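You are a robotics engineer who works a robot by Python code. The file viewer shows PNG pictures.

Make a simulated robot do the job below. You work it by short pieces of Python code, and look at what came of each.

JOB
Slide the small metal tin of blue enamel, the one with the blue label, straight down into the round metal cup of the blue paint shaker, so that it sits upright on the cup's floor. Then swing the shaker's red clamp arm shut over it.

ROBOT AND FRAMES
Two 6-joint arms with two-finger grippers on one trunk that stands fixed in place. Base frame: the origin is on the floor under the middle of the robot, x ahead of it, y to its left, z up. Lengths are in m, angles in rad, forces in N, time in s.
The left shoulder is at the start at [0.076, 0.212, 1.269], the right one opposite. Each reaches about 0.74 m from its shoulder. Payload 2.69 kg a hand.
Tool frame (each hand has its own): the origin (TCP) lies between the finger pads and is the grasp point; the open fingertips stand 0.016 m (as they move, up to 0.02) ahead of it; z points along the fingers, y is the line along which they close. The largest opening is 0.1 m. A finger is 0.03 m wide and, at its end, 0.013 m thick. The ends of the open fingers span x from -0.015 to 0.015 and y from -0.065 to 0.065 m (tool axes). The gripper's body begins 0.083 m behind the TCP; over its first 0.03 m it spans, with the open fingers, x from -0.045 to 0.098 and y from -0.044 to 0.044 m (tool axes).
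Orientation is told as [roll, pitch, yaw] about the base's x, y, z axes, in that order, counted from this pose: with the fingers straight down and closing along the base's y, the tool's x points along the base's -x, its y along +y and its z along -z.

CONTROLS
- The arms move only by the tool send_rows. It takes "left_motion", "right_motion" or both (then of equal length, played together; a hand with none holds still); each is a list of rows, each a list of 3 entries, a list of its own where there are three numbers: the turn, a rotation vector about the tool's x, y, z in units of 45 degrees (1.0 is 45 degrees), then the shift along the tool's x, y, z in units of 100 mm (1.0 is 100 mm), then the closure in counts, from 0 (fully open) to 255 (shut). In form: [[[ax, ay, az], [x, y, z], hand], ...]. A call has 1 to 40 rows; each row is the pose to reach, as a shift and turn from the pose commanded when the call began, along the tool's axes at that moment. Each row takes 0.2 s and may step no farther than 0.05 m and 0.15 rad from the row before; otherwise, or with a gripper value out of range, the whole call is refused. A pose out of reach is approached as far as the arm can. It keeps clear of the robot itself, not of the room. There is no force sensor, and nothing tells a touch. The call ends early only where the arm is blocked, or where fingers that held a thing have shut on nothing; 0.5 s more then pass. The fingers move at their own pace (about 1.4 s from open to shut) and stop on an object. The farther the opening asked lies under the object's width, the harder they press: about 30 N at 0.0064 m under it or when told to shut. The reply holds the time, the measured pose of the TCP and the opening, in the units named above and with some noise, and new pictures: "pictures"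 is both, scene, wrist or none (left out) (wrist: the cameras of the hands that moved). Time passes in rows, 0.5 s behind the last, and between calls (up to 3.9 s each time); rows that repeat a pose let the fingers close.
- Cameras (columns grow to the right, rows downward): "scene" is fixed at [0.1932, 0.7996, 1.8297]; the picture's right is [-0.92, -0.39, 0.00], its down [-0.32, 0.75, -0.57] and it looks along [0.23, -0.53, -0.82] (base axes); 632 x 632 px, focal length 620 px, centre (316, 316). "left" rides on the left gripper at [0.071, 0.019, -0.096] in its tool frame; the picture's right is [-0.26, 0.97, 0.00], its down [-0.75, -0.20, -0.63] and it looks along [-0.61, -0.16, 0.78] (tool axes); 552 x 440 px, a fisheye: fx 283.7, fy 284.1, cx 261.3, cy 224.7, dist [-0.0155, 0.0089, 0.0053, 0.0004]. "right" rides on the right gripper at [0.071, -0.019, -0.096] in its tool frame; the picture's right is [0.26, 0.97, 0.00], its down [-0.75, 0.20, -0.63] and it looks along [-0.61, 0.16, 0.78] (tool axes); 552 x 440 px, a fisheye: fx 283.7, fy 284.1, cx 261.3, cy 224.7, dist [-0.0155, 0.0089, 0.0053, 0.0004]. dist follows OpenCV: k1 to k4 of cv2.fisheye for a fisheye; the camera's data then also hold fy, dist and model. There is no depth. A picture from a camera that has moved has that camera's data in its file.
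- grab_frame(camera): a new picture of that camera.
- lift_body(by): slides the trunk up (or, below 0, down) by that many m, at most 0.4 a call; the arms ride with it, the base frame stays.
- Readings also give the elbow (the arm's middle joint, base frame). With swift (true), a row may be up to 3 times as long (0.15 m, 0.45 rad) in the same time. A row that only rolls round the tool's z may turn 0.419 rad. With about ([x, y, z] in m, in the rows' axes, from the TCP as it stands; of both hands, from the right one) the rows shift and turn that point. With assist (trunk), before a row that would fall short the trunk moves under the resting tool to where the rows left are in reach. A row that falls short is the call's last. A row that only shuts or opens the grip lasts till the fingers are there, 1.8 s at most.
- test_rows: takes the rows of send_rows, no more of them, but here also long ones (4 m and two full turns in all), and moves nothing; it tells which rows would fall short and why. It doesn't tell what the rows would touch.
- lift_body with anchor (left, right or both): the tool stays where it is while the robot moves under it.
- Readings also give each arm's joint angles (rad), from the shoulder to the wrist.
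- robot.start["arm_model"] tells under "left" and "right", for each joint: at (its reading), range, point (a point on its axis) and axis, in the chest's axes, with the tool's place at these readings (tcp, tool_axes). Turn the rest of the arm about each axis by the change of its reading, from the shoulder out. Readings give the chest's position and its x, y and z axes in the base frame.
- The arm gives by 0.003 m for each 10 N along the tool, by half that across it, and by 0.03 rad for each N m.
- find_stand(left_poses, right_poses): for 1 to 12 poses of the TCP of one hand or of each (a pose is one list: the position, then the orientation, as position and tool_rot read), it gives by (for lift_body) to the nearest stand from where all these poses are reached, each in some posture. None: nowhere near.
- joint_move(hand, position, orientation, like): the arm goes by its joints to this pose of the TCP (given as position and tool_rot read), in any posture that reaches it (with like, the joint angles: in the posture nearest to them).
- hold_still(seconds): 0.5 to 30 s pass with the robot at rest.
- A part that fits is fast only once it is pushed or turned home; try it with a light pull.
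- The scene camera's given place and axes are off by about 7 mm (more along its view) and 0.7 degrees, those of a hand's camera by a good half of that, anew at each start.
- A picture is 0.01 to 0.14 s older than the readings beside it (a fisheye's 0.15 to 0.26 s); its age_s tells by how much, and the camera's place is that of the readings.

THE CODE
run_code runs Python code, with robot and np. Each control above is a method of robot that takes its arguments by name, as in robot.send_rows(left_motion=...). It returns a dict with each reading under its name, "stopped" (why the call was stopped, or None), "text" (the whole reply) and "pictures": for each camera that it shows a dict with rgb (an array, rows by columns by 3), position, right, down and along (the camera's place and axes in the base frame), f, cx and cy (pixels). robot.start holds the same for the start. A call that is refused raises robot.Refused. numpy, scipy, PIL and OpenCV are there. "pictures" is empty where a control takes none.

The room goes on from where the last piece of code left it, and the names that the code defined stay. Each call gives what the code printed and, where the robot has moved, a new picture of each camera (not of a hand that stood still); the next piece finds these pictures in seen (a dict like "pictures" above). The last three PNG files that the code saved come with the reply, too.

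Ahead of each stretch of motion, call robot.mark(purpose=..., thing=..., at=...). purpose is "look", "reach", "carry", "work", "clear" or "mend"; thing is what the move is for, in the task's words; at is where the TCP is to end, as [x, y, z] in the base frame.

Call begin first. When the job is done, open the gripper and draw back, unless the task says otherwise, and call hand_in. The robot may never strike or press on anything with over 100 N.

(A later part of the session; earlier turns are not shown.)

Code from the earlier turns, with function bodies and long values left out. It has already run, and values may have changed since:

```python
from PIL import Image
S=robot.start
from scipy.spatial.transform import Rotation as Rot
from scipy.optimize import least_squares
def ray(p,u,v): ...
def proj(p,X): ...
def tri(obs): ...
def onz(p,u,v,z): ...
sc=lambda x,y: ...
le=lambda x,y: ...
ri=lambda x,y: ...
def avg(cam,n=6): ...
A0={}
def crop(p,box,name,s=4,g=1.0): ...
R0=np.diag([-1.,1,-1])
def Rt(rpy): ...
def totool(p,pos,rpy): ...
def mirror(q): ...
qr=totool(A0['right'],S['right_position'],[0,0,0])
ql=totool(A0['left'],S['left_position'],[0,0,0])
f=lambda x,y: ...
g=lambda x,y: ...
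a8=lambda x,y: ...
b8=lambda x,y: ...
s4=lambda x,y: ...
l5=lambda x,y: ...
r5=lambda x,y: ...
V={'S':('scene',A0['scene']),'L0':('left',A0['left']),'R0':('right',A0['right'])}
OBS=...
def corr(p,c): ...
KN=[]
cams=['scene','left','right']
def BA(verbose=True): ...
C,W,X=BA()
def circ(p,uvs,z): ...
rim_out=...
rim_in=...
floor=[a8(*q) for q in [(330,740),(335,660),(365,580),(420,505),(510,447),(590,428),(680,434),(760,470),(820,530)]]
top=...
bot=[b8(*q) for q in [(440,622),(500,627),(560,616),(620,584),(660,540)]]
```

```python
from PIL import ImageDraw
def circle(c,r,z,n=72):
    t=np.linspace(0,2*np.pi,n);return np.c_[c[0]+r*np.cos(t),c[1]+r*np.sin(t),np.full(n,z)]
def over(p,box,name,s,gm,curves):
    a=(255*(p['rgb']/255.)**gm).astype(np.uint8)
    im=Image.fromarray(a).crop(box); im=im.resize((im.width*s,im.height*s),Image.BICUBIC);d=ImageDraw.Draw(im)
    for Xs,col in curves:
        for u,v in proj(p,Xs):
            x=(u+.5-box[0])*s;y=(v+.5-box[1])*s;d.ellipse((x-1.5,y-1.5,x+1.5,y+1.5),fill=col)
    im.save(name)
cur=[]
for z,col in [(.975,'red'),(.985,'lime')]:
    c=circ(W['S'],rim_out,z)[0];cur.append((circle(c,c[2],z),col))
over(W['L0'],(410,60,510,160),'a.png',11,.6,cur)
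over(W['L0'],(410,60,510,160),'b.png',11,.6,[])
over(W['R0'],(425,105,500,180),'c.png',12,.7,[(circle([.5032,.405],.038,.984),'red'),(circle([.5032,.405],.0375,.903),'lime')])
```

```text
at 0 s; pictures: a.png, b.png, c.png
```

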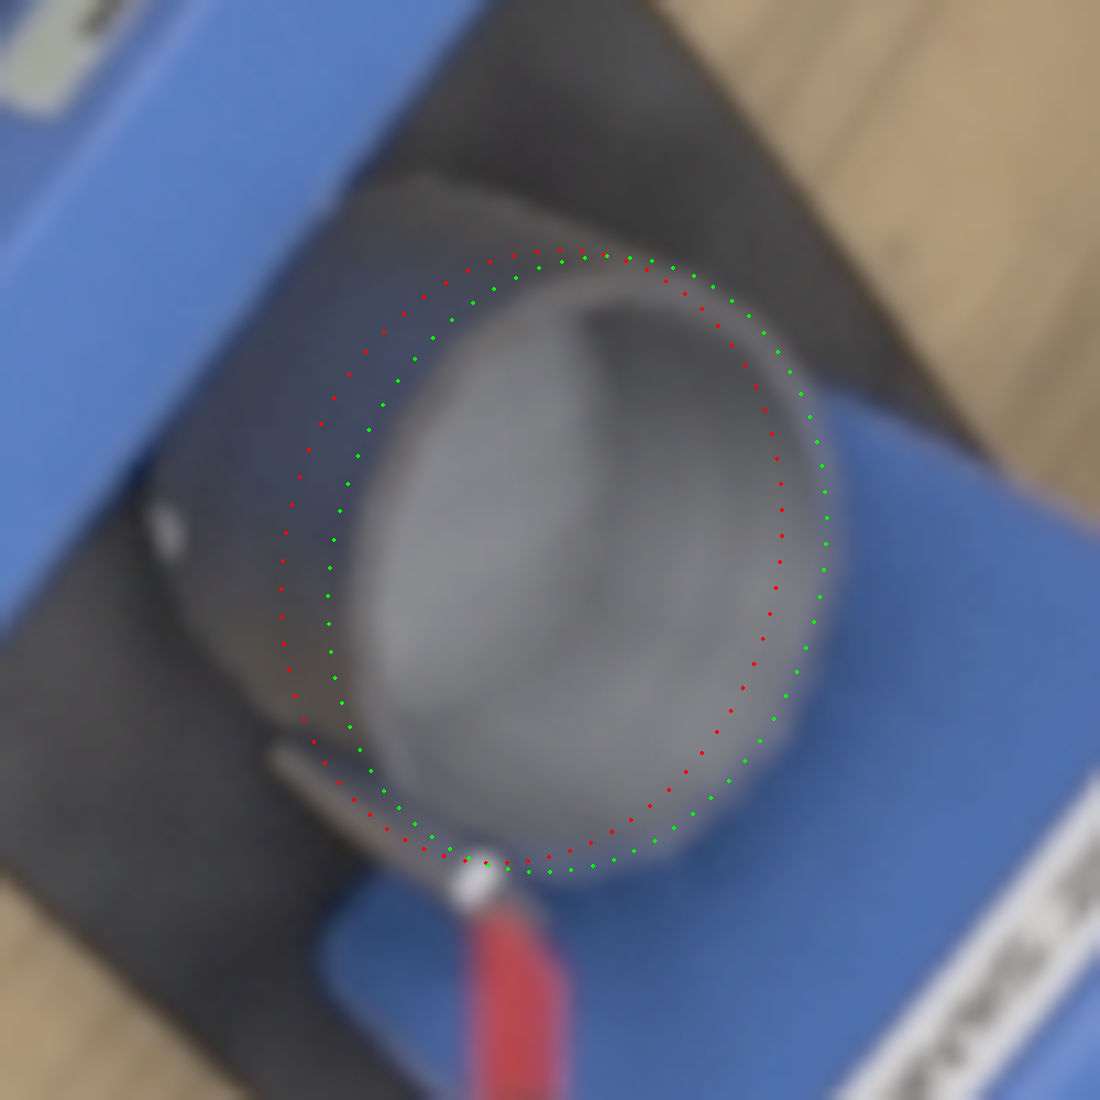

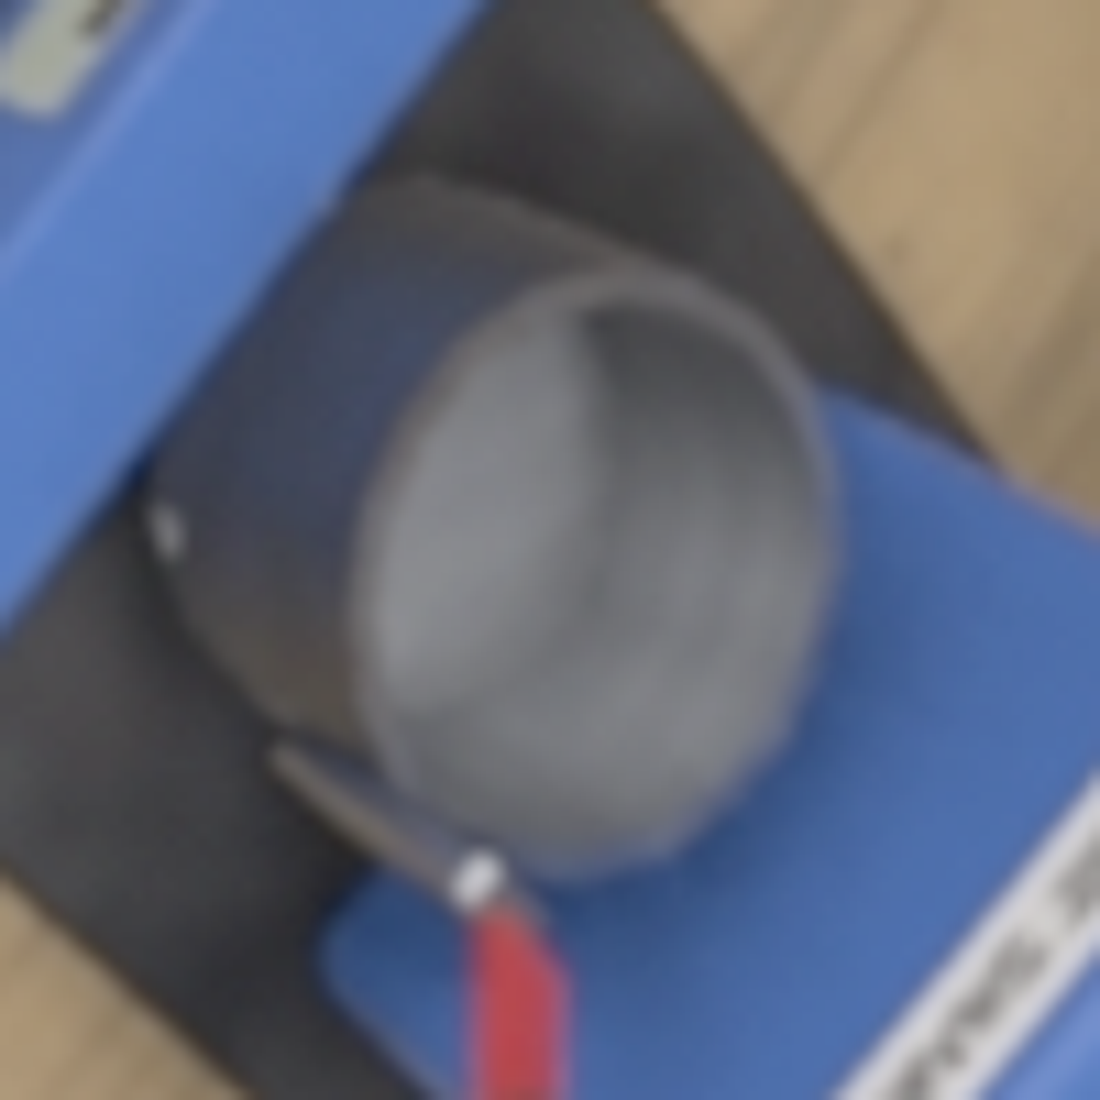

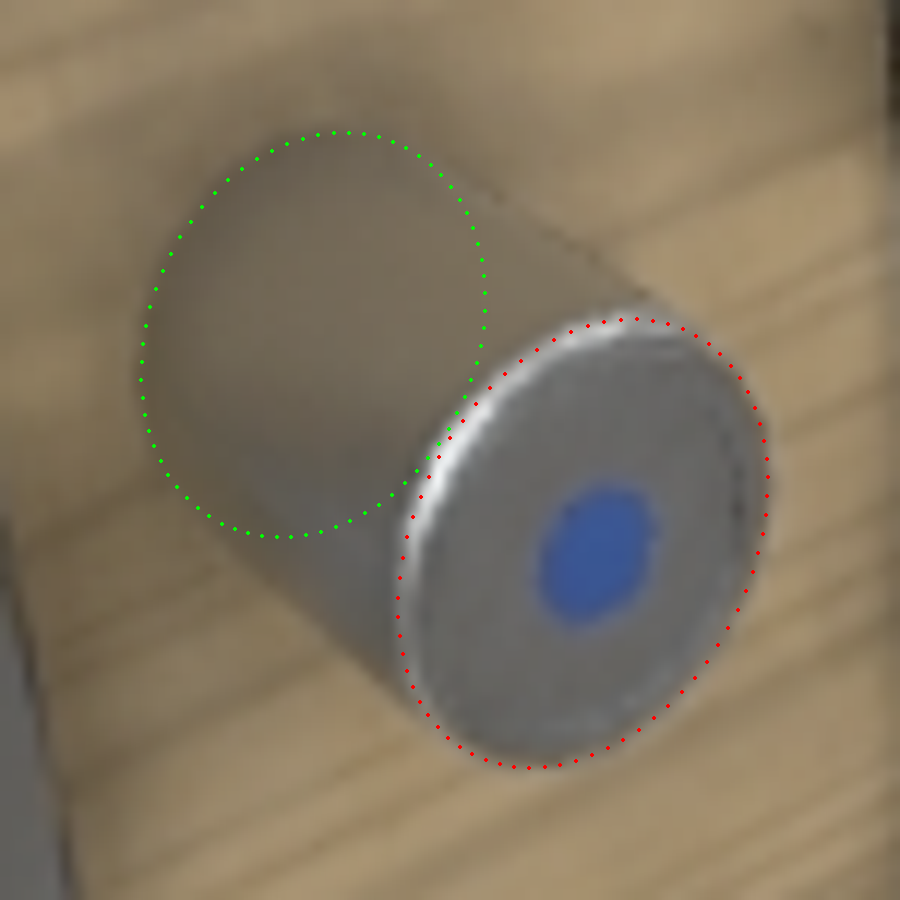

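```python
l11=lambda x,y:(410+x/11-.5,60+y/11-.5)
fl=[l11(*q) for q in [(580,320),(600,400),(602,480),(575,570),(520,650),(450,700),(400,712)]]
cc=circ(W['S'],rim_in,.989)[0];print(cc)
for z in [.925,.93,.935,.94]: print(z,[np.linalg.norm(onz(W['L0'],*uv,z)[:2]-cc[:2]).round(4).item() for uv in fl],[np.linalg.norm(onz(W['S'],*uv,z)[:2]-cc[:2]).round(4).item() for uv in floor])
cmd={'p':np.array([0.2567,0.2810,1.3025]),'R':Rt([0,0,0])}
def rows(poses):
    out=[]
    for p,R,h in poses:
        out.append([(Rot.from_matrix(cmd['R'].T@R).as_rotvec()/(np.pi/4)).tolist(),((cmd['R'].T@(np.array(p)-cmd['p']))/0.1).tolist(),int(round(h))])
    return out
LOG=[]
def go(poses,**k):
    r=robot.send_rows(left_motion=rows(poses),**k)
    cmd['p']=np.array(poses[-1][0],float);cmd['R']=poses[-1][1]
    LOG.append((cmd['p'].copy(),r))
    print(r['text']);print('stopped',r['stopped'],'cmd',cmd['p'].round(4),'err',(np.array(r['left_position'])-cmd['p']).round(4));return r
def ease(n):
    t=np.arange(1,n+1)/n;return (1-np.cos(np.pi*t))/2
def bez(P,n):
    from math import comb
    P=np.array(P,float);m=len(P)-1;t=np.linspace(0,1,400)
    B=sum(comb(m,i)*((1-t)**(m-i)*t**i)[:,None]*P[i] for i in range(m+1))
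    s=np.r_[0,np.cumsum(np.linalg.norm(np.diff(B,axis=0),axis=1))]
    return np.c_[[np.interp(ease(n)*s[-1],s,B[:,j]) for j in range(3)]].T
D=Rt([0,0,0])
t=robot.test_rows(left_motion=rows([([.503,.405,1.05],D,0),([.503,.405,.983],D,0),([.503,.405,1.05],D,0),([.38,.44,1.10],D,0),([.32,.54,1.11],D,0),([.357,.611,1.10],D,0),([.357,.611,1.01],D,0)]))
print(t['text'])
```

```text
[0.3572 0.6112 0.0463]
0.925 [0.0465, 0.046, 0.047, 0.0476, 0.0482, 0.0488, 0.0483] [0.0465, 0.0468, 0.047, 0.0477, 0.048, 0.0482, 0.0488, 0.0492, 0.0493]
0.93 [0.0441, 0.0427, 0.043, 0.0432, 0.0443, 0.0458, 0.0461] [0.046, 0.0459, 0.0458, 0.0462, 0.0464, 0.0467, 0.0474, 0.0481, 0.0485]
0.935 [0.042, 0.0395, 0.039, 0.039, 0.0405, 0.0429, 0.044] [0.0456, 0.0452, 0.0446, 0.0447, 0.0448, 0.045, 0.046, 0.0471, 0.0479]
0.94 [0.0402, 0.0364, 0.0351, 0.0347, 0.0368, 0.0403, 0.0423] [0.0452, 0.0443, 0.0434, 0.0432, 0.0431, 0.0434, 0.0447, 0.046, 0.0472]
left hand would fall short: row 1, 2, 3, 4, 5, 6, 7 (row 1: joint 6 at its end (1 is at the shoulder); short by 0.242 m and 0.0 rad; another posture of the arm reaches the last pose; with assist the robot looks for a place from which the rows are in reach)
at 0 s; pictures: scene
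```

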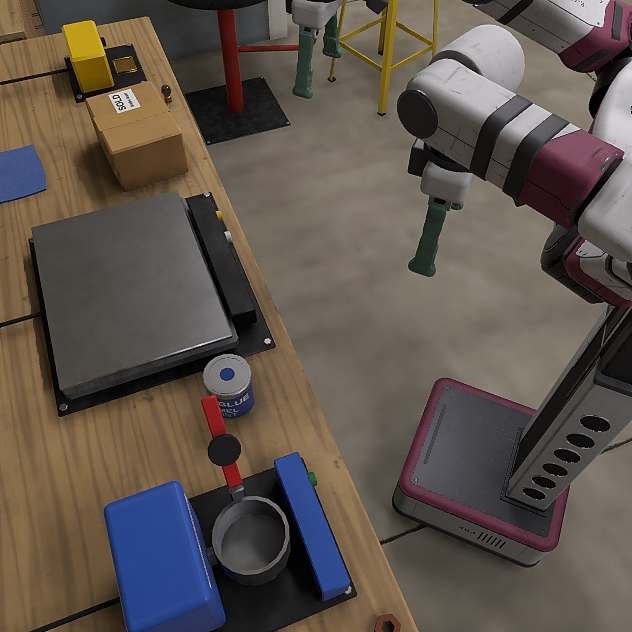

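```python
M=S['arm_model']['left'];CH=np.array(S['chest position'])
act=[0,1,3,4,5,6]
def fk(q,ch=None):
    ch=CH if ch is None else ch
    R=np.eye(3);t=np.zeros(3);pts=[]
    for i in range(7):
        p=np.array(M['point'][i]);pts.append(R@p+t+ch)
        if i==2: continue
        Ri=Rot.from_rotvec(np.array(M['axis'][i])*(q[i]-M['at'][i])).as_matrix()
        t=t+R@(p-Ri@p);R=R@Ri
    return R@np.array(M['tcp'])+t+ch,R@np.array(M['tool_axes']).T,np.array(pts)
def ik(p,R,q0,ch=None):
    def res(x):
        q=np.zeros(7);q[act]=x;a,b,_=fk(q,ch);return np.r_[a-p,0.3*Rot.from_matrix(R.T@b).as_rotvec()]
    s=least_squares(res,np.array(q0)[act]);q=np.zeros(7);q[act]=s.x;return q,np.linalg.norm(s.fun)
from scipy.spatial.transform import Slerp
def follow(way,q,ch=None,n=8,pr=True):
    p0,Rr,_=fk(q,ch);rng=np.array(M['range'])
    for p,R in way:
        sl=Slerp([0,1],Rot.from_matrix([Rr,R]));mm=9
        for s in np.arange(1,n+1)/n:
            q,e=ik(p0+(np.array(p)-p0)*s,sl(s).as_matrix(),q,ch)
            mm=min(mm,np.minimum(q-rng[:,0],rng[:,1]-q)[act].min())
        p0=np.array(p);Rr=R
        if pr: print(np.round(p,3),q.round(2),'e',round(e,4),'margin',round(mm,2),'elbow',fk(q,ch)[2][3].round(3))
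    return q
q0=np.array(S['left_joint angles'])
for yaw in [0,87,-93]:
    print('yaw',yaw);D=Rt([0,0,np.radians(yaw)])
    follow([(p,D) for p in [[.503,.405,1.05],[.503,.405,.983],[.503,.405,1.05],[.38,.44,1.10],[.32,.54,1.11],[.357,.611,1.10],[.357,.611,1.01]]],q0)
```

```text
yaw 0
[0.503 0.405 1.05 ] [-1.29  2.9   0.    0.99  0.14  0.98 -3.74] e 0.0 margin -0.74 elbow [0.295 0.336 1.364]
[0.503 0.405 0.983] [-1.48  2.97  0.    0.93  0.3   0.88 -3.82] e 0.0 margin -0.81 elbow [0.308 0.332 1.318]
[0.503 0.405 1.05 ] [-1.29  2.9   0.    0.99  0.14  0.98 -3.74] e 0.0 margin -0.81 elbow [0.295 0.336 1.364]
[0.38 0.44 1.1 ] [-0.75  2.41  0.    1.51 -0.6   0.91 -3.45] e 0.0 margin -0.74 elbow [0.177 0.419 1.432]
[0.32 0.54 1.11] [-0.34  1.91  0.    1.29 -1.14  1.35 -3.51] e 0.0 margin -0.52 elbow [0.092 0.485 1.355]
[0.357 0.611 1.1  ] [-1.3   2.35  0.    0.76 -0.09  1.2  -4.14] e 0.0 margin -1.14 elbow [0.187 0.448 1.365]
[0.357 0.611 1.01 ] [-1.65  2.48  0.    0.79  0.28  1.   -4.29] e 0.0 margin -1.29 elbow [0.211 0.443 1.319]
yaw 87
[0.503 0.405 1.05 ] [-1.29  2.9   0.    0.99  0.14  0.98 -2.22] e 0.0 margin -0.34 elbow [0.295 0.336 1.364]
[0.503 0.405 0.983] [-1.48  2.97  0.    0.93  0.3   0.88 -2.3 ] e 0.0 margin -0.41 elbow [0.308 0.332 1.318]
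[0.503 0.405 1.05 ] [-1.29  2.9   0.    0.99  0.14  0.98 -2.22] e 0.0 margin -0.4 elbow [0.295 0.336 1.364]
[0.38 0.44 1.1 ] [-0.75  2.41  0.    1.51 -0.6   0.91 -1.93] e 0.0 margin -0.29 elbow [0.177 0.419 1.432]
[0.32 0.54 1.11] [-0.34  1.91  0.    1.29 -1.14  1.35 -1.99] e 0.0 margin 0.2 elbow [0.092 0.485 1.355]
[0.357 0.611 1.1  ] [-1.3   2.35  0.    0.76 -0.09  1.2  -2.62] e 0.0 margin -0.15 elbow [0.187 0.448 1.365]
[0.357 0.611 1.01 ] [-1.65  2.48  0.    0.79  0.28  1.   -2.77] e 0.0 margin -0.5 elbow [0.211 0.443 1.319]
yaw -93
[0.503 0.405 1.05 ] [-1.29  2.9   0.    0.99  0.14  0.97 -5.37] e 0.0 margin -2.36 elbow [0.295 0.336 1.365]
[0.503 0.405 0.983] [-1.48  2.97  0.    0.93  0.3   0.88 -5.44] e 0.0 margin -2.44 elbow [0.308 0.332 1.318]
[0.503 0.405 1.05 ] [-1.29  2.9   0.    0.99  0.14  0.97 -5.37] e 0.0 margin -2.43 elbow [0.295 0.336 1.365]
[0.38 0.44 1.1 ] [-0.75  2.41  0.    1.52 -0.6   0.91 -5.07] e 0.0 margin -2.36 elbow [0.177 0.419 1.432]
[0.32 0.54 1.11] [-0.34  1.91  0.    1.29 -1.15  1.35 -5.13] e 0.0 margin -2.14 elbow [0.092 0.486 1.355]
[0.357 0.611 1.1  ] [-1.3   2.35  0.    0.76 -0.09  1.2  -5.76] e 0.0 margin -2.76 elbow [0.187 0.448 1.365]
[0.357 0.611 1.01 ] [-1.65  2.48  0.    0.79  0.27  1.   -5.91] e 0.0 margin -2.91 elbow [0.211 0.443 1.319]
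at 0 s; pictures: none, as the robot has not moved
```

```python
rng=np.array(M['range']);rs=np.random.RandomState(0)
def allik(p,R,ch=None,n=40):
    sols=[]
    for i in range(n):
        q,e=ik(np.array(p),R,rs.uniform(rng[:,0],rng[:,1]),ch);q=(q+np.pi)%(2*np.pi)-np.pi
        m=np.minimum(q-rng[:,0],rng[:,1]-q)[act].min()
        if e<1e-4 and m>-0.05 and not any(np.abs(q-s).max()<.02 for s in sols): sols.append(q)
    return sols
D=Rt([0,0,0])
for p in [[.503,.405,.983],[.357,.611,1.01],[.2567,.281,1.3025]]:
    print(p)
    for q in allik(p,D): print('  ',q.round(2),fk(q)[2][3].round(3))
for dz in [-.1,-.2,-.28]:
    ch=CH+[0,0,dz];print('dz',dz);D=Rt([0,0,np.radians(87)])
    follow([(p,D) for p in [[.503,.405,1.05],[.503,.405,.983],[.38,.44,1.10],[.32,.54,1.11],[.357,.611,1.10],[.357,.611,1.01]]],q0,ch,n=4)
print(robot.find_stand(left_poses=[[.503,.405,.983,0,0,0],[.357,.611,1.01,0,0,0],[.357,.611,1.11,0,0,0]])['text'])
```

```text
[0.503, 0.405, 0.983]
   [ 0.71  0.81  0.    0.98 -2.46  1.82  2.93] [0.267 0.395 1.149]
   [ 0.68  0.59  0.    1.32  0.58 -2.01  0.06] [0.276 0.347 1.109]
[0.357, 0.611, 1.01]
   [ 0.37  1.31  0.    0.72 -1.99  1.63  2.44] [0.157 0.483 1.213]
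   [ 0.27  1.24  0.    1.26  1.19 -1.72 -0.22] [0.146 0.48  1.189]
[0.2567, 0.281, 1.3025]
   [ 0.34  2.41  0.    1.98 -0.67  1.58 -2.77] [0.052 0.403 1.484]
dz -0.1
[0.503 0.405 1.05 ] [-1.09  2.84  0.    0.9  -0.01  1.23 -2.15] e 0.0 margin -0.27 elbow [0.275 0.339 1.308]
[0.503 0.405 0.983] [-1.21  2.88  0.    0.98  0.08  1.05 -2.19] e 0.0 margin -0.31 elbow [0.288 0.338 1.282]
[0.38 0.44 1.1 ] [-0.45  2.38  0.    1.39 -0.69  1.28 -1.89] e 0.0 margin -0.2 elbow [0.146 0.417 1.353]
[0.32 0.54 1.11] [ 0.07  1.9   0.    1.15 -1.29  1.77 -2.  ] e 0.0012 margin 0.24 elbow [0.097 0.483 1.263]
[0.357 0.611 1.1  ] [ 0.88  1.49  0.    0.63 -2.27  2.06 -2.44] e 0.0 margin -0.07 elbow [0.183 0.479 1.209]
[0.357 0.611 1.01 ] [ 0.52  1.45  0.    0.74 -1.99  1.84 -2.32] e 0.0 margin -0.0 elbow [0.161 0.488 1.163]
dz -0.2
[0.503 0.405 1.05 ] [-1.07  2.84  0.    0.51 -0.02  1.64 -2.14] e 0.0 margin -0.27 elbow [0.273 0.338 1.212]
[0.503 0.405 0.983] [-1.05  2.83  0.    0.83 -0.03  1.34 -2.14] e 0.0 margin -0.27 elbow [0.27  0.339 1.215]
[0.38 0.44 1.1 ] [-0.36  2.48  0.    1.12 -0.6   1.59 -2.  ] e 0.0 margin -0.17 elbow [0.146 0.393 1.277]
[0.32 0.54 1.11] [-0.25  2.26  0.    0.84 -0.87  1.81 -2.25] e 0.0 margin 0.15 elbow [0.118 0.437 1.241]
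[0.357 0.611 1.1  ] [-1.1   2.38  0.    0.14 -0.25  1.89 -2.64] e 0.0223 margin 0.06 elbow [0.189 0.437 1.19 ]
[0.357 0.611 1.01 ] [-1.64  2.39  0.   -0.04  0.21  1.84 -2.65] e 0.0 margin -0.48 elbow [0.19  0.455 1.126]
dz -0.28
[0.503 0.405 1.05 ] [-1.06  2.84  0.    0.2  -0.02  1.91 -2.15] e 0.0225 margin -0.27 elbow [0.272 0.339 1.132]
[0.503 0.405 0.983] [-1.12  2.84  0.    0.36  0.01  1.74 -2.15] e 0.0 margin -0.28 elbow [0.278 0.34  1.121]
[0.38 0.44 1.1 ] [-0.48  2.61  0.    0.7  -0.47  1.9  -2.17] e 0.0 margin -0.21 elbow [0.174 0.367 1.205]
[0.32 0.54 1.11] [-0.74  2.46  0.    0.09 -0.54  2.18 -2.62] e 0.0043 margin -0.17 elbow [0.185 0.409 1.158]
[0.357 0.611 1.1  ] [-0.85  2.41  0.    0.1  -0.45  2.   -2.64] e 0.0552 margin -0.12 elbow [0.183 0.423 1.14 ]
[0.357 0.611 1.01 ] [-1.13  2.38  0.    0.14 -0.22  1.87 -2.64] e 0.0188 margin 0.02 elbow [0.189 0.439 1.106]
by: 0.0
at 0 s; pictures: scene
```

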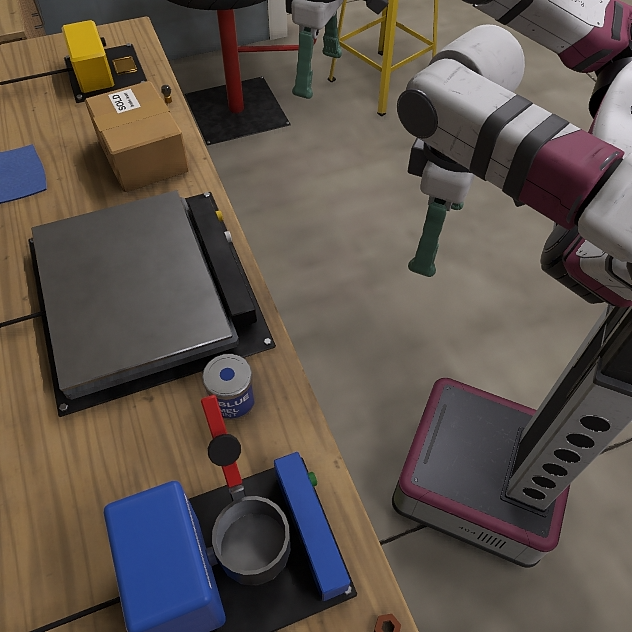

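```python
wp=np.array(M['point'][5])+CH;wa=np.array(M['axis'][5])
for s in [.06,.07,.08,.09,.1]: print(s,proj(W['S'],wp+s*wa).round(1))
def links(q,ch=None):
    ch=CH if ch is None else ch
    R=np.eye(3);t=np.zeros(3);T=[]
    for i in range(7):
        p=np.array(M['point'][i])
        if i!=2:
            Ri=Rot.from_rotvec(np.array(M['axis'][i])*(q[i]-M['at'][i])).as_matrix();t=t+R@(p-Ri@p);R=R@Ri
        T.append((R,t+ch))
    e=T[3][0]@np.array(M['point'][3])+T[3][1]
    a=T[4][0]@np.array(M['point'][4])+T[4][1]
    b=T[4][0]@(np.array(M['point'][5])+.057*wa)+T[4][1]
    return e,a,b
def segd(a,b,X):
    X=np.atleast_2d(X);s=np.clip((X-a)@(b-a)/((b-a)@(b-a)),0,1);return np.linalg.norm(X-a-s[:,None]*(b-a),axis=1).min()
tip=X['tip']
D=Rt([0,0,np.radians(87)])
qB=np.array([.71,.81,0,.98,-2.46,1.82,-1.83]);qC=np.array([.68,.59,0,1.32,.58,-2.0,1.58])
for nm,qq in [('B',qB),('C',qC)]:
  for dz in [0,.06,.1]:
    ch=CH+[0,0,dz];print(nm,'dz',dz);q=qq
    for p in [[.503,.405,1.08],[.503,.405,.983],[.45,.39,1.05],[.38,.44,1.095],[.33,.54,1.095],[.357,.611,1.09],[.357,.611,1.01]]:
        q,er=ik(np.array(p),D,q,ch);e,a,b=links(q,ch)
        print(p,q.round(2),round(er,4),'elb',e.round(3),'fa',a.round(3),b.round(3),'d',segd(a,b,tip).round(3))
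e,a,b=links(q0)
def ring(c,ax,r):
    ax=ax/np.linalg.norm(ax);u=np.cross(ax,[0,0,1.]);u/=np.linalg.norm(u);v=np.cross(ax,u);t=np.linspace(0,6.283,50)[:,None];return c+r*(np.cos(t)*u+np.sin(t)*v)
over(W['S'],(370,0,632,290),'a.png',4,.8,[(ring(a+(b-a)*s,b-a,.035),'red') for s in [0,.33,.66,1]])
```

```text
0.06 [[432.3  96.6]]
0.07 [[424.9 101.7]]
0.08 [[417.5 106.8]]
0.09 [[409.9 112.1]]
0.1 [[402.2 117.4]]
B dz 0
[0.503, 0.405, 1.08] [ 0.86  0.9   0.    1.05 -2.41  2.05 -1.8 ] 0.0 elb [0.281 0.405 1.195] fa [0.353 0.436 1.212] [0.493 0.461 1.285] d 0.138
[0.503, 0.405, 0.983] [ 0.71  0.81  0.    0.98 -2.46  1.82 -1.84] 0.0 elb [0.267 0.395 1.149] fa [0.34  0.428 1.148] [0.491 0.461 1.188] d 0.076
[0.45, 0.39, 1.05] [ 0.62  0.96  0.    1.37 -2.21  2.05 -1.6 ] 0.0 elb [0.234 0.429 1.162] fa [0.309 0.45  1.182] [0.451 0.447 1.255] d 0.131
[0.38, 0.44, 1.095] [ 0.4   1.32  0.    1.51 -1.82  1.94 -1.56] 0.0 elb [0.16  0.483 1.221] fa [0.235 0.506 1.242] [0.383 0.497 1.3  ] d 0.188
[0.33, 0.54, 1.095] [ 0.    1.65  0.    1.27 -1.49  1.6  -1.92] 0.0 elb [0.097 0.498 1.291] fa [0.16  0.547 1.295] [0.313 0.594 1.3  ] d 0.24
[0.357, 0.611, 1.09] [ 0.47  1.43  0.    0.75 -1.98  1.8  -2.31] 0.0 elb [0.158 0.488 1.253] fa [0.2   0.556 1.259] [0.321 0.655 1.295] d 0.259
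[0.357, 0.611, 1.01] [ 0.37  1.31  0.    0.72 -1.99  1.63 -2.33] 0.0 elb [0.157 0.483 1.213] fa [0.198 0.551 1.206] [0.32  0.654 1.215] d 0.217
B dz 0.06
[0.503, 0.405, 1.08] [ 0.76  0.85  0.    1.03 -2.43  1.91 -1.81] 0.0 elb [0.271 0.4   1.225] fa [0.344 0.432 1.231] [0.492 0.461 1.285] d 0.15
[0.503, 0.405, 0.983] [ 0.67  0.74  0.    0.86 -2.51  1.66 -1.89] 0.0 elb [0.264 0.382 1.189] fa [0.334 0.418 1.174] [0.488 0.46  1.188] d 0.081
[0.45, 0.39, 1.05] [ 0.52  0.88  0.    1.34 -2.3   1.92 -1.65] 0.0 elb [0.222 0.42  1.192] fa [0.298 0.443 1.2  ] [0.448 0.447 1.255] d 0.138
[0.38, 0.44, 1.095] [ 0.3   1.23  0.    1.51 -1.92  1.84 -1.59] 0.0 elb [0.151 0.478 1.247] fa [0.227 0.501 1.258] [0.382 0.497 1.3  ] d 0.188
[0.33, 0.54, 1.095] [ 0.    1.5   0.    1.27 -1.64  1.55 -1.92] 0.0 elb [0.097 0.498 1.307] fa [0.16  0.547 1.303] [0.313 0.594 1.3  ] d 0.24
[0.357, 0.611, 1.09] [ 0.38  1.34  0.    0.74 -1.98  1.67 -2.32] 0.0 elb [0.156 0.485 1.283] fa [0.198 0.553 1.279] [0.321 0.655 1.295] d 0.26
[0.357, 0.611, 1.01] [ 0.37  1.2   0.    0.61 -2.06  1.5  -2.39] 0.0 elb [0.166 0.472 1.245] fa [0.203 0.541 1.226] [0.318 0.652 1.215] d 0.217
B dz 0.1
[0.503, 0.405, 1.08] [ 0.71  0.8   0.    0.98 -2.46  1.82 -1.84] 0.0 elb [0.267 0.394 1.248] fa [0.339 0.428 1.246] [0.491 0.461 1.285] d 0.157
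[0.503, 0.405, 0.983] [ 0.67  0.69  0.    0.72 -2.55  1.53 -1.94] 0.0 elb [0.268 0.371 1.221] fa [0.333 0.409 1.195] [0.485 0.459 1.188] d 0.083
[0.45, 0.39, 1.05] [ 0.47  0.83  0.    1.29 -2.36  1.83 -1.69] 0.0 elb [0.216 0.411 1.214] fa [0.292 0.436 1.214] [0.446 0.447 1.255] d 0.141
[0.38, 0.44, 1.095] [ 0.25  1.15  0.    1.48 -2.    1.77 -1.63] 0.0 elb [0.147 0.47  1.264] fa [0.223 0.496 1.268] [0.38  0.497 1.3  ] d 0.189
[0.33, 0.54, 1.095] [ 0.01  1.39  0.    1.24 -1.75  1.52 -1.94] 0.0 elb [0.098 0.494 1.316] fa [0.16  0.544 1.308] [0.312 0.594 1.3  ] d 0.24
[0.357, 0.611, 1.09] [ 0.36  1.27  0.    0.69 -2.01  1.59 -2.34] 0.0 elb [0.159 0.48  1.303] fa [0.199 0.548 1.293] [0.32  0.654 1.295] d 0.26
[0.357, 0.611, 1.01] [ 0.41  1.12  0.    0.47 -2.12  1.4  -2.47] 0.0 elb [0.18  0.462 1.27 ] fa [0.21  0.531 1.243] [0.314 0.649 1.215] d 0.217
C dz 0
[0.503, 0.405, 1.08] [ 0.83  0.7   0.    1.42  0.73 -2.24  1.69] 0.0 elb [0.296 0.364 1.155] fa [0.37  0.37  1.185] [0.493 0.349 1.285] d 0.174
[0.503, 0.405, 0.983] [ 0.68  0.59  0.    1.32  0.58 -2.01  1.58] 0.0 elb [0.276 0.347 1.109] fa [0.355 0.357 1.12 ] [0.499 0.348 1.188] d 0.162
[0.45, 0.39, 1.05] [ 0.58  0.76  0.    1.8   0.94 -2.26  1.92] 0.0 elb [0.243 0.392 1.117] fa [0.314 0.386 1.153] [0.428 0.338 1.255] d 0.185
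[0.38, 0.44, 1.095] [ 0.33  1.32  0.    2.01  1.5  -1.95  2.08] 0.0 elb [0.15  0.485 1.214] fa [0.224 0.471 1.24 ] [0.35  0.392 1.3  ] d 0.232
[0.33, 0.54, 1.095] [-0.47  2.14  0.    1.72  2.11 -1.04  1.52] 0.0 elb [0.12  0.459 1.406] fa [0.192 0.483 1.38 ] [0.33  0.483 1.3  ] d 0.216
[0.357, 0.611, 1.09] [-1.33  2.6   0.    0.78  3.18 -1.17  0.7 ] 0.0 elb [0.244 0.406 1.362] fa [0.299 0.464 1.358] [0.399 0.572 1.295] d 0.188
[0.357, 0.611, 1.01] [-1.7   2.71  0.    0.58  3.48 -1.12  0.6 ] 0.0 elb [0.259 0.405 1.293] fa [0.315 0.462 1.284] [0.402 0.576 1.215] d 0.122
C dz 0.06
[0.503, 0.405, 1.08] [ 0.73  0.63  0.    1.37  0.64 -2.11  1.62] 0.0 elb [0.283 0.355 1.184] fa [0.36  0.363 1.203] [0.497 0.348 1.285] d 0.189
[0.503, 0.405, 0.983] [ 0.64  0.52  0.    1.17  0.49 -1.83  1.51] 0.0 elb [0.27  0.332 1.151] fa [0.349 0.346 1.147] [0.504 0.348 1.188] d 0.169
[0.45, 0.39, 1.05] [ 0.49  0.65  0.    1.72  0.74 -2.15  1.78] 0.0 elb [0.229 0.372 1.144] fa [0.305 0.37  1.168] [0.435 0.335 1.255] d 0.198
[0.38, 0.44, 1.095] [ 0.24  1.15  0.    1.99  1.28 -1.95  2.  ] 0.0 elb [0.145 0.47  1.221] fa [0.222 0.459 1.241] [0.353 0.39  1.3  ] d 0.232
[0.33, 0.54, 1.095] [-0.11  1.57  0.    1.79  1.55 -1.47  1.7 ] 0.0 elb [0.085 0.5   1.325] fa [0.163 0.513 1.317] [0.32  0.484 1.3  ] d 0.222
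[0.357, 0.611, 1.09] [ 0.28  1.29  0.    1.28  1.23 -1.75  1.32] 0.0 elb [0.145 0.483 1.261] fa [0.214 0.524 1.266] [0.368 0.555 1.295] d 0.194
[0.357, 0.611, 1.01] [ 0.28  1.1   0.    1.14  1.05 -1.63  1.22] 0.0 elb [0.156 0.464 1.214] fa [0.221 0.509 1.205] [0.374 0.557 1.215] d 0.129
C dz 0.1
[0.503, 0.405, 1.08] [ 0.68  0.59  0.    1.31  0.57 -2.    1.58] 0.0 elb [0.276 0.346 1.208] fa [0.355 0.357 1.218] [0.5   0.348 1.285] d 0.2
[0.503, 0.405, 0.983] [ 0.64  0.48  0.    1.02  0.44 -1.69  1.46] 0.0 elb [0.271 0.322 1.185] fa [0.348 0.338 1.169] [0.507 0.348 1.188] d 0.174
[0.45, 0.39, 1.05] [ 0.45  0.58  0.    1.63  0.63 -2.05  1.7 ] 0.0 elb [0.221 0.358 1.167] fa [0.3   0.36  1.182] [0.44  0.334 1.255] d 0.206
[0.38, 0.44, 1.095] [ 0.2   1.01  0.    1.95  1.12 -1.94  1.92] 0.0 elb [0.142 0.453 1.225] fa [0.221 0.446 1.242] [0.358 0.388 1.3  ] d 0.232
[0.33, 0.54, 1.095] [-0.08  1.39  0.    1.76  1.38 -1.53  1.68] 0.0 elb [0.085 0.495 1.314] fa [0.163 0.51  1.306] [0.321 0.484 1.3  ] d 0.221
[0.357, 0.611, 1.09] [ 0.27  1.2   0.    1.23  1.14 -1.7   1.28] 0.0 elb [0.149 0.475 1.277] fa [0.217 0.518 1.275] [0.371 0.556 1.295] d 0.194
[0.357, 0.611, 1.01] [ 0.32  1.01  0.    1.    0.96 -1.55  1.13] 0.0 elb [0.169 0.449 1.235] fa [0.23  0.498 1.218] [0.378 0.558 1.215] d 0.127
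at 0 s; pictures: a.png
```

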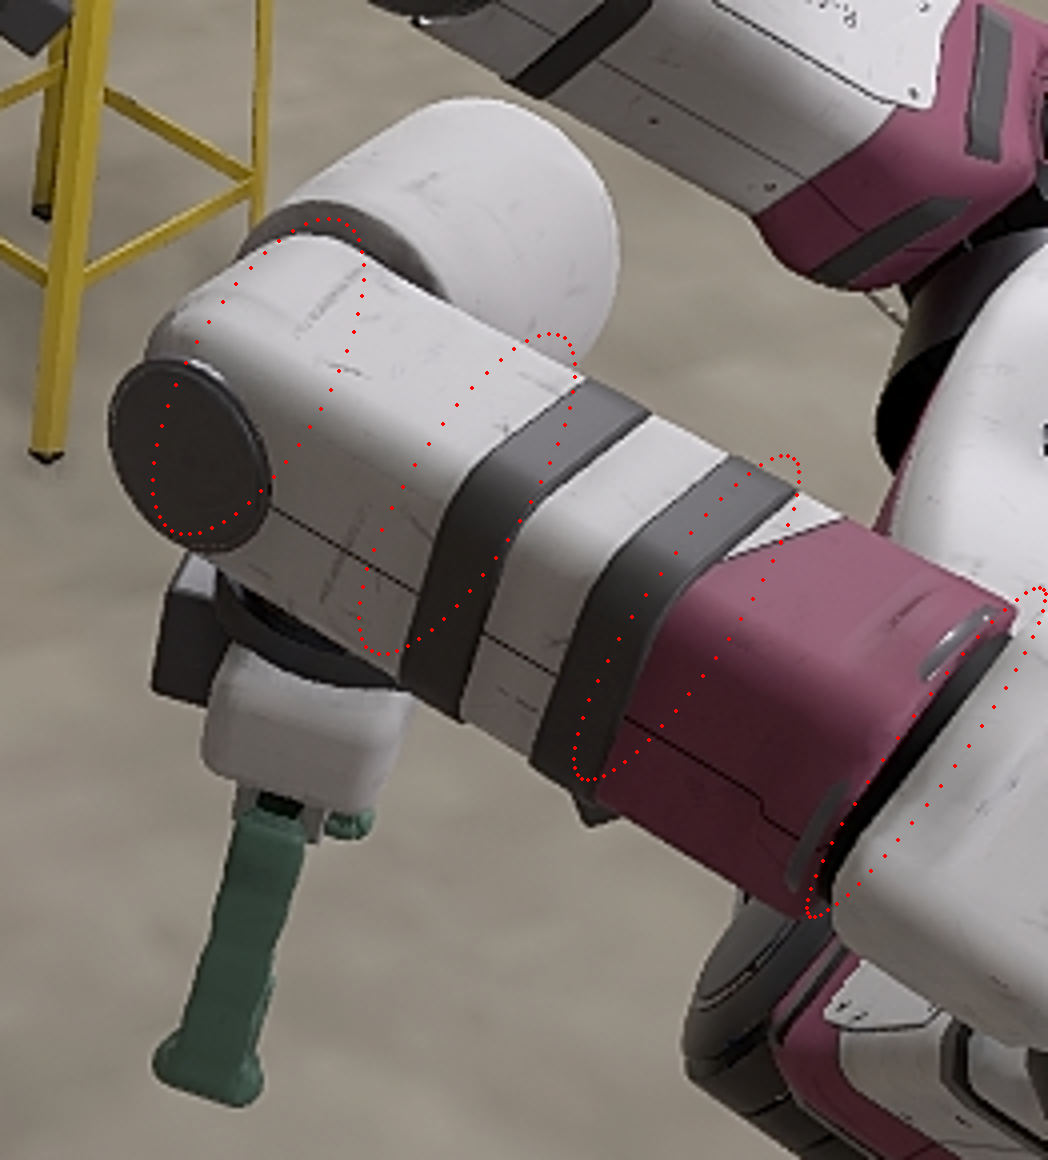

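```python
ch=CH+[0,0,.09];D=Rt([0,0,np.pi/2])
qg,e=ik(np.array([.503,.405,1.07]),D,qB,ch);print(qg.round(3))
def smin(q,ch):
    J=[];a,b,_=fk(q,ch)
    for i in act:
        d=np.zeros(7);d[i]=1e-5;a2,b2,_=fk(q+d,ch);J.append(np.r_[a2-a,.3*Rot.from_matrix(b2@b.T).as_rotvec()]/1e-5)
    return round(np.linalg.svd(J)[1][-1]*np.sign(np.linalg.det(J)),4)
for s in np.linspace(0,1,11):
    q=q0+(qg-q0)*s;a,b,_=fk(q,ch);e,fa,fb=links(q,ch)
    print(round(s,1),a.round(3),b[:,2].round(2),'d hand',segd(a,a-.2*b[:,2],tip).round(3),'d fa',segd(fa,fb,tip).round(3),smin(q,ch))
q=qg
for p in bez([[.503,.405,.983],[.503,.405,1.09],[.36,.42,1.11],[.31,.55,1.11],[.357,.611,1.095]],12):
    q,er=ik(p,D,q,ch);print(p.round(3),q.round(2),smin(q,ch),'d',min(segd(p-[0,0,.08],p+[0,0,.2],X['hinge']+(tip-X['hinge'])*s) for s in np.linspace(0,1,10)).round(3))
```

```text
[ 0.711  0.804  0.     0.979 -2.463  1.817 -1.785]
0.0 [0.255 0.28  1.393] [-0. -0. -1.] d hand 0.405 d fa 0.534 0.0733
0.1 [0.29  0.318 1.392] [ 0.13 -0.01 -0.99] d hand 0.367 d fa 0.519 0.0555
0.2 [0.324 0.355 1.386] [ 0.23 -0.01 -0.97] d hand 0.329 d fa 0.499 0.0335
0.3 [0.358 0.39  1.372] [ 0.31 -0.01 -0.95] d hand 0.29 d fa 0.469 0.009
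0.4 [0.39  0.422 1.35 ] [ 0.36 -0.01 -0.93] d hand 0.248 d fa 0.431 -0.0166
0.5 [0.419 0.448 1.318] [ 0.37 -0.   -0.93] d hand 0.203 d fa 0.387 -0.0413
0.6 [0.446 0.464 1.277] [ 0.35  0.   -0.94] d hand 0.156 d fa 0.338 -0.063
0.7 [0.469 0.469 1.229] [ 0.3   0.   -0.95] d hand 0.109 d fa 0.286 -0.079
0.8 [0.487 0.46  1.176] [ 0.23 -0.   -0.97] d hand 0.075 d fa 0.234 -0.0872
0.9 [0.499 0.439 1.122] [ 0.12 -0.   -0.99] d hand 0.082 d fa 0.184 -0.0876
1.0 [0.503 0.405 1.07 ] [-0.  0. -1.] d hand 0.115 d fa 0.148 -0.0824
[0.503 0.405 0.989] [ 0.67  0.71  0.    0.78 -2.54  1.58 -1.87] -0.0663 d 0.115
[0.5   0.405 1.007] [ 0.66  0.73  0.    0.86 -2.51  1.65 -1.84] -0.0732 d 0.113
[0.489 0.408 1.032] [ 0.62  0.78  0.    0.99 -2.46  1.74 -1.79] -0.0842 d 0.107
[0.466 0.415 1.059] [ 0.56  0.87  0.    1.16 -2.35  1.82 -1.73] -0.095 d 0.096
[0.432 0.43  1.081] [ 0.46  0.99  0.    1.29 -2.2   1.85 -1.67] -0.0986 d 0.084
[0.397 0.455 1.095] [ 0.33  1.14  0.    1.37 -2.03  1.8  -1.66] -0.0924 d 0.081
[0.367 0.489 1.102] [ 0.19  1.29  0.    1.36 -1.88  1.7  -1.72] -0.0803 d 0.079
[0.347 0.527 1.104] [ 0.11  1.38  0.    1.26 -1.79  1.61 -1.84] -0.0705 d 0.066
[0.342 0.563 1.102] [ 0.12  1.38  0.    1.1  -1.79  1.59 -2.  ] -0.0664 d 0.055
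[0.346 0.59  1.099] [ 0.22  1.35  0.    0.92 -1.87  1.61 -2.14] -0.0624 d 0.053
[0.354 0.606 1.096] [ 0.32  1.31  0.    0.77 -1.96  1.62 -2.24] -0.0567 d 0.055
[0.357 0.611 1.095] [ 0.37  1.3   0.    0.72 -2.    1.62 -2.28] -0.0539 d 0.055
at 0 s; pictures: none, as the robot has not moved
```

```python
robot.mark(purpose='reach',thing='small metal tin of blue enamel',at=[.503,.405,.983])
r=robot.lift_body(by=0.09);print(r['text'])
pg=[.501,.398,1.095]
qg,e=ik(np.array(pg),D,qB,ch)
r=robot.joint_move(hand='left',position=pg,orientation=[0,0,np.pi/2],like=qg.tolist());print(r['text'],r['stopped'])
cmd['p']=np.array(pg);cmd['R']=D
```

```text
time: 1.6
left_position: [0.2568, 0.2809, 1.3928]
left_tool_rot: [-0.003, -0.002, -0.001]
left_gripper_width: 0.1002
left_joint angles: [0.346, 2.41, 0.0, 1.984, -0.667, 1.578, -2.77]
left_elbow: [0.0521, 0.4031, 1.5734]
right_position: [0.5268, 0.014, 1.3714]
right_tool_rot: [0.001, -0.001, 0.0]
right_gripper_width: 0.1001
right_joint angles: [1.984, 0.108, 0.0, 0.12, -2.73, 2.007, -2.77]
right_elbow: [0.336, -0.1124, 1.5012]
trunk travel left (down, up): [-0.916, 0.024]
chest position: [0.0004, 0.0003, 1.3581]
chest axes: [[1.0, 0.0, -0.0003], [0.0, 1.0, -0.0004], [0.0003, 0.0004, 1.0]]
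time: 5.0
left_position: [0.5001, 0.3982, 1.094]
left_tool_rot: [-0.001, 0.003, 1.567]
left_gripper_width: 0.1002
left_joint angles: [0.721, 0.826, 0.0, 1.065, -2.431, 1.897, -1.737]
left_elbow: [0.2643, 0.4002, 1.2437]
right_position: [0.5271, 0.013, 1.3725]
right_tool_rot: [0.001, -0.001, 0.0]
right_gripper_width: 0.1001
right_joint angles: [1.988, 0.11, 0.0, 0.115, -2.73, 2.007, -2.773]
right_elbow: [0.3314, -0.1088, 1.5036]
trunk travel left (down, up): [-0.916, 0.024]
chest position: [0.0009, 0.0009, 1.3584]
chest axes: [[1.0, 0.0, 0.0001], [0.0, 1.0, -0.0004], [-0.0001, 0.0004, 1.0]] None
at 5 s; pictures: scene, right, left
```

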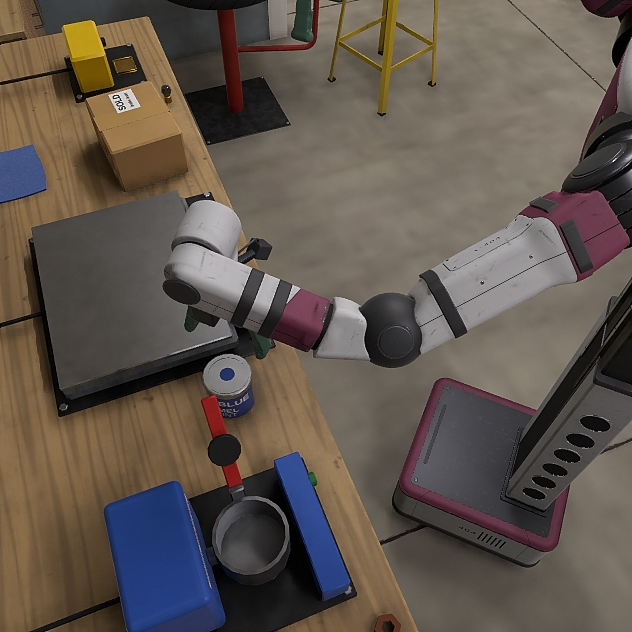

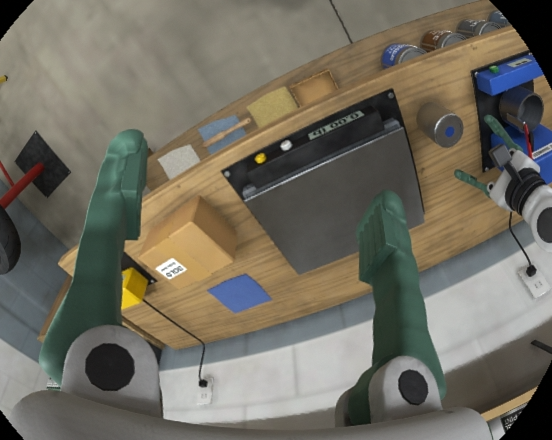

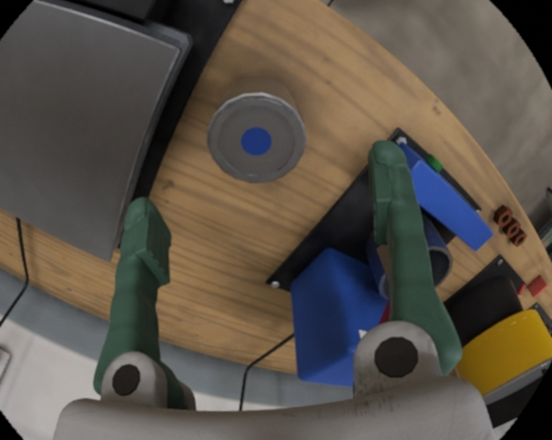

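```python
A1={c:avg(c,3)[0] for c in ['scene','left','right']}
print({k:v for k,v in A1['left'].items() if k!='rgb'})
W1={c:corr(A1[c],C[c]) for c in A1}
tin=[(circle([.5032,.405],.038,.984),'red'),(X['dot'][None],'yellow')]
pts=[(np.array([X[n] for n in X]),'yellow')]
def ftips(p,R,w=.065,z=.016):
    return np.array([p+R@np.array([x,s*y,z]) for x in [-.015,.015] for s in [-1,1] for y in [w,w-.013]])
ft=[(ftips(cmd['p'],cmd['R']),'magenta')]
cup=[(circle([.3572,.6112],.052,.989),'lime')]
over(W1['left'],(190,0,450,200),'a.png',5,.7,tin+pts)
over(W1['right'],(400,55,552,205),'b.png',8,.7,tin+pts+ft+cup)
over(W1['scene'],(170,290,290,410),'c.png',8,.7,tin+ft)
```

```text
{'position': array([0.4819, 0.3268, 1.1905]), 'right': array([-0.9654,  0.2609, -0.0045]), 'down': array([0.2002, 0.7519, 0.6281]), 'along': array([ 0.1673,  0.6055, -0.778 ]), 'f': 283.7, 'cx': 261.3, 'cy': 224.7, 'fy': 284.1, 'dist': array([-0.0155,  0.0089,  0.0053,  0.0004]), 'model': 'fisheye', 'age_s': 0.205}
at 5 s; pictures: a.png, b.png, c.png
```

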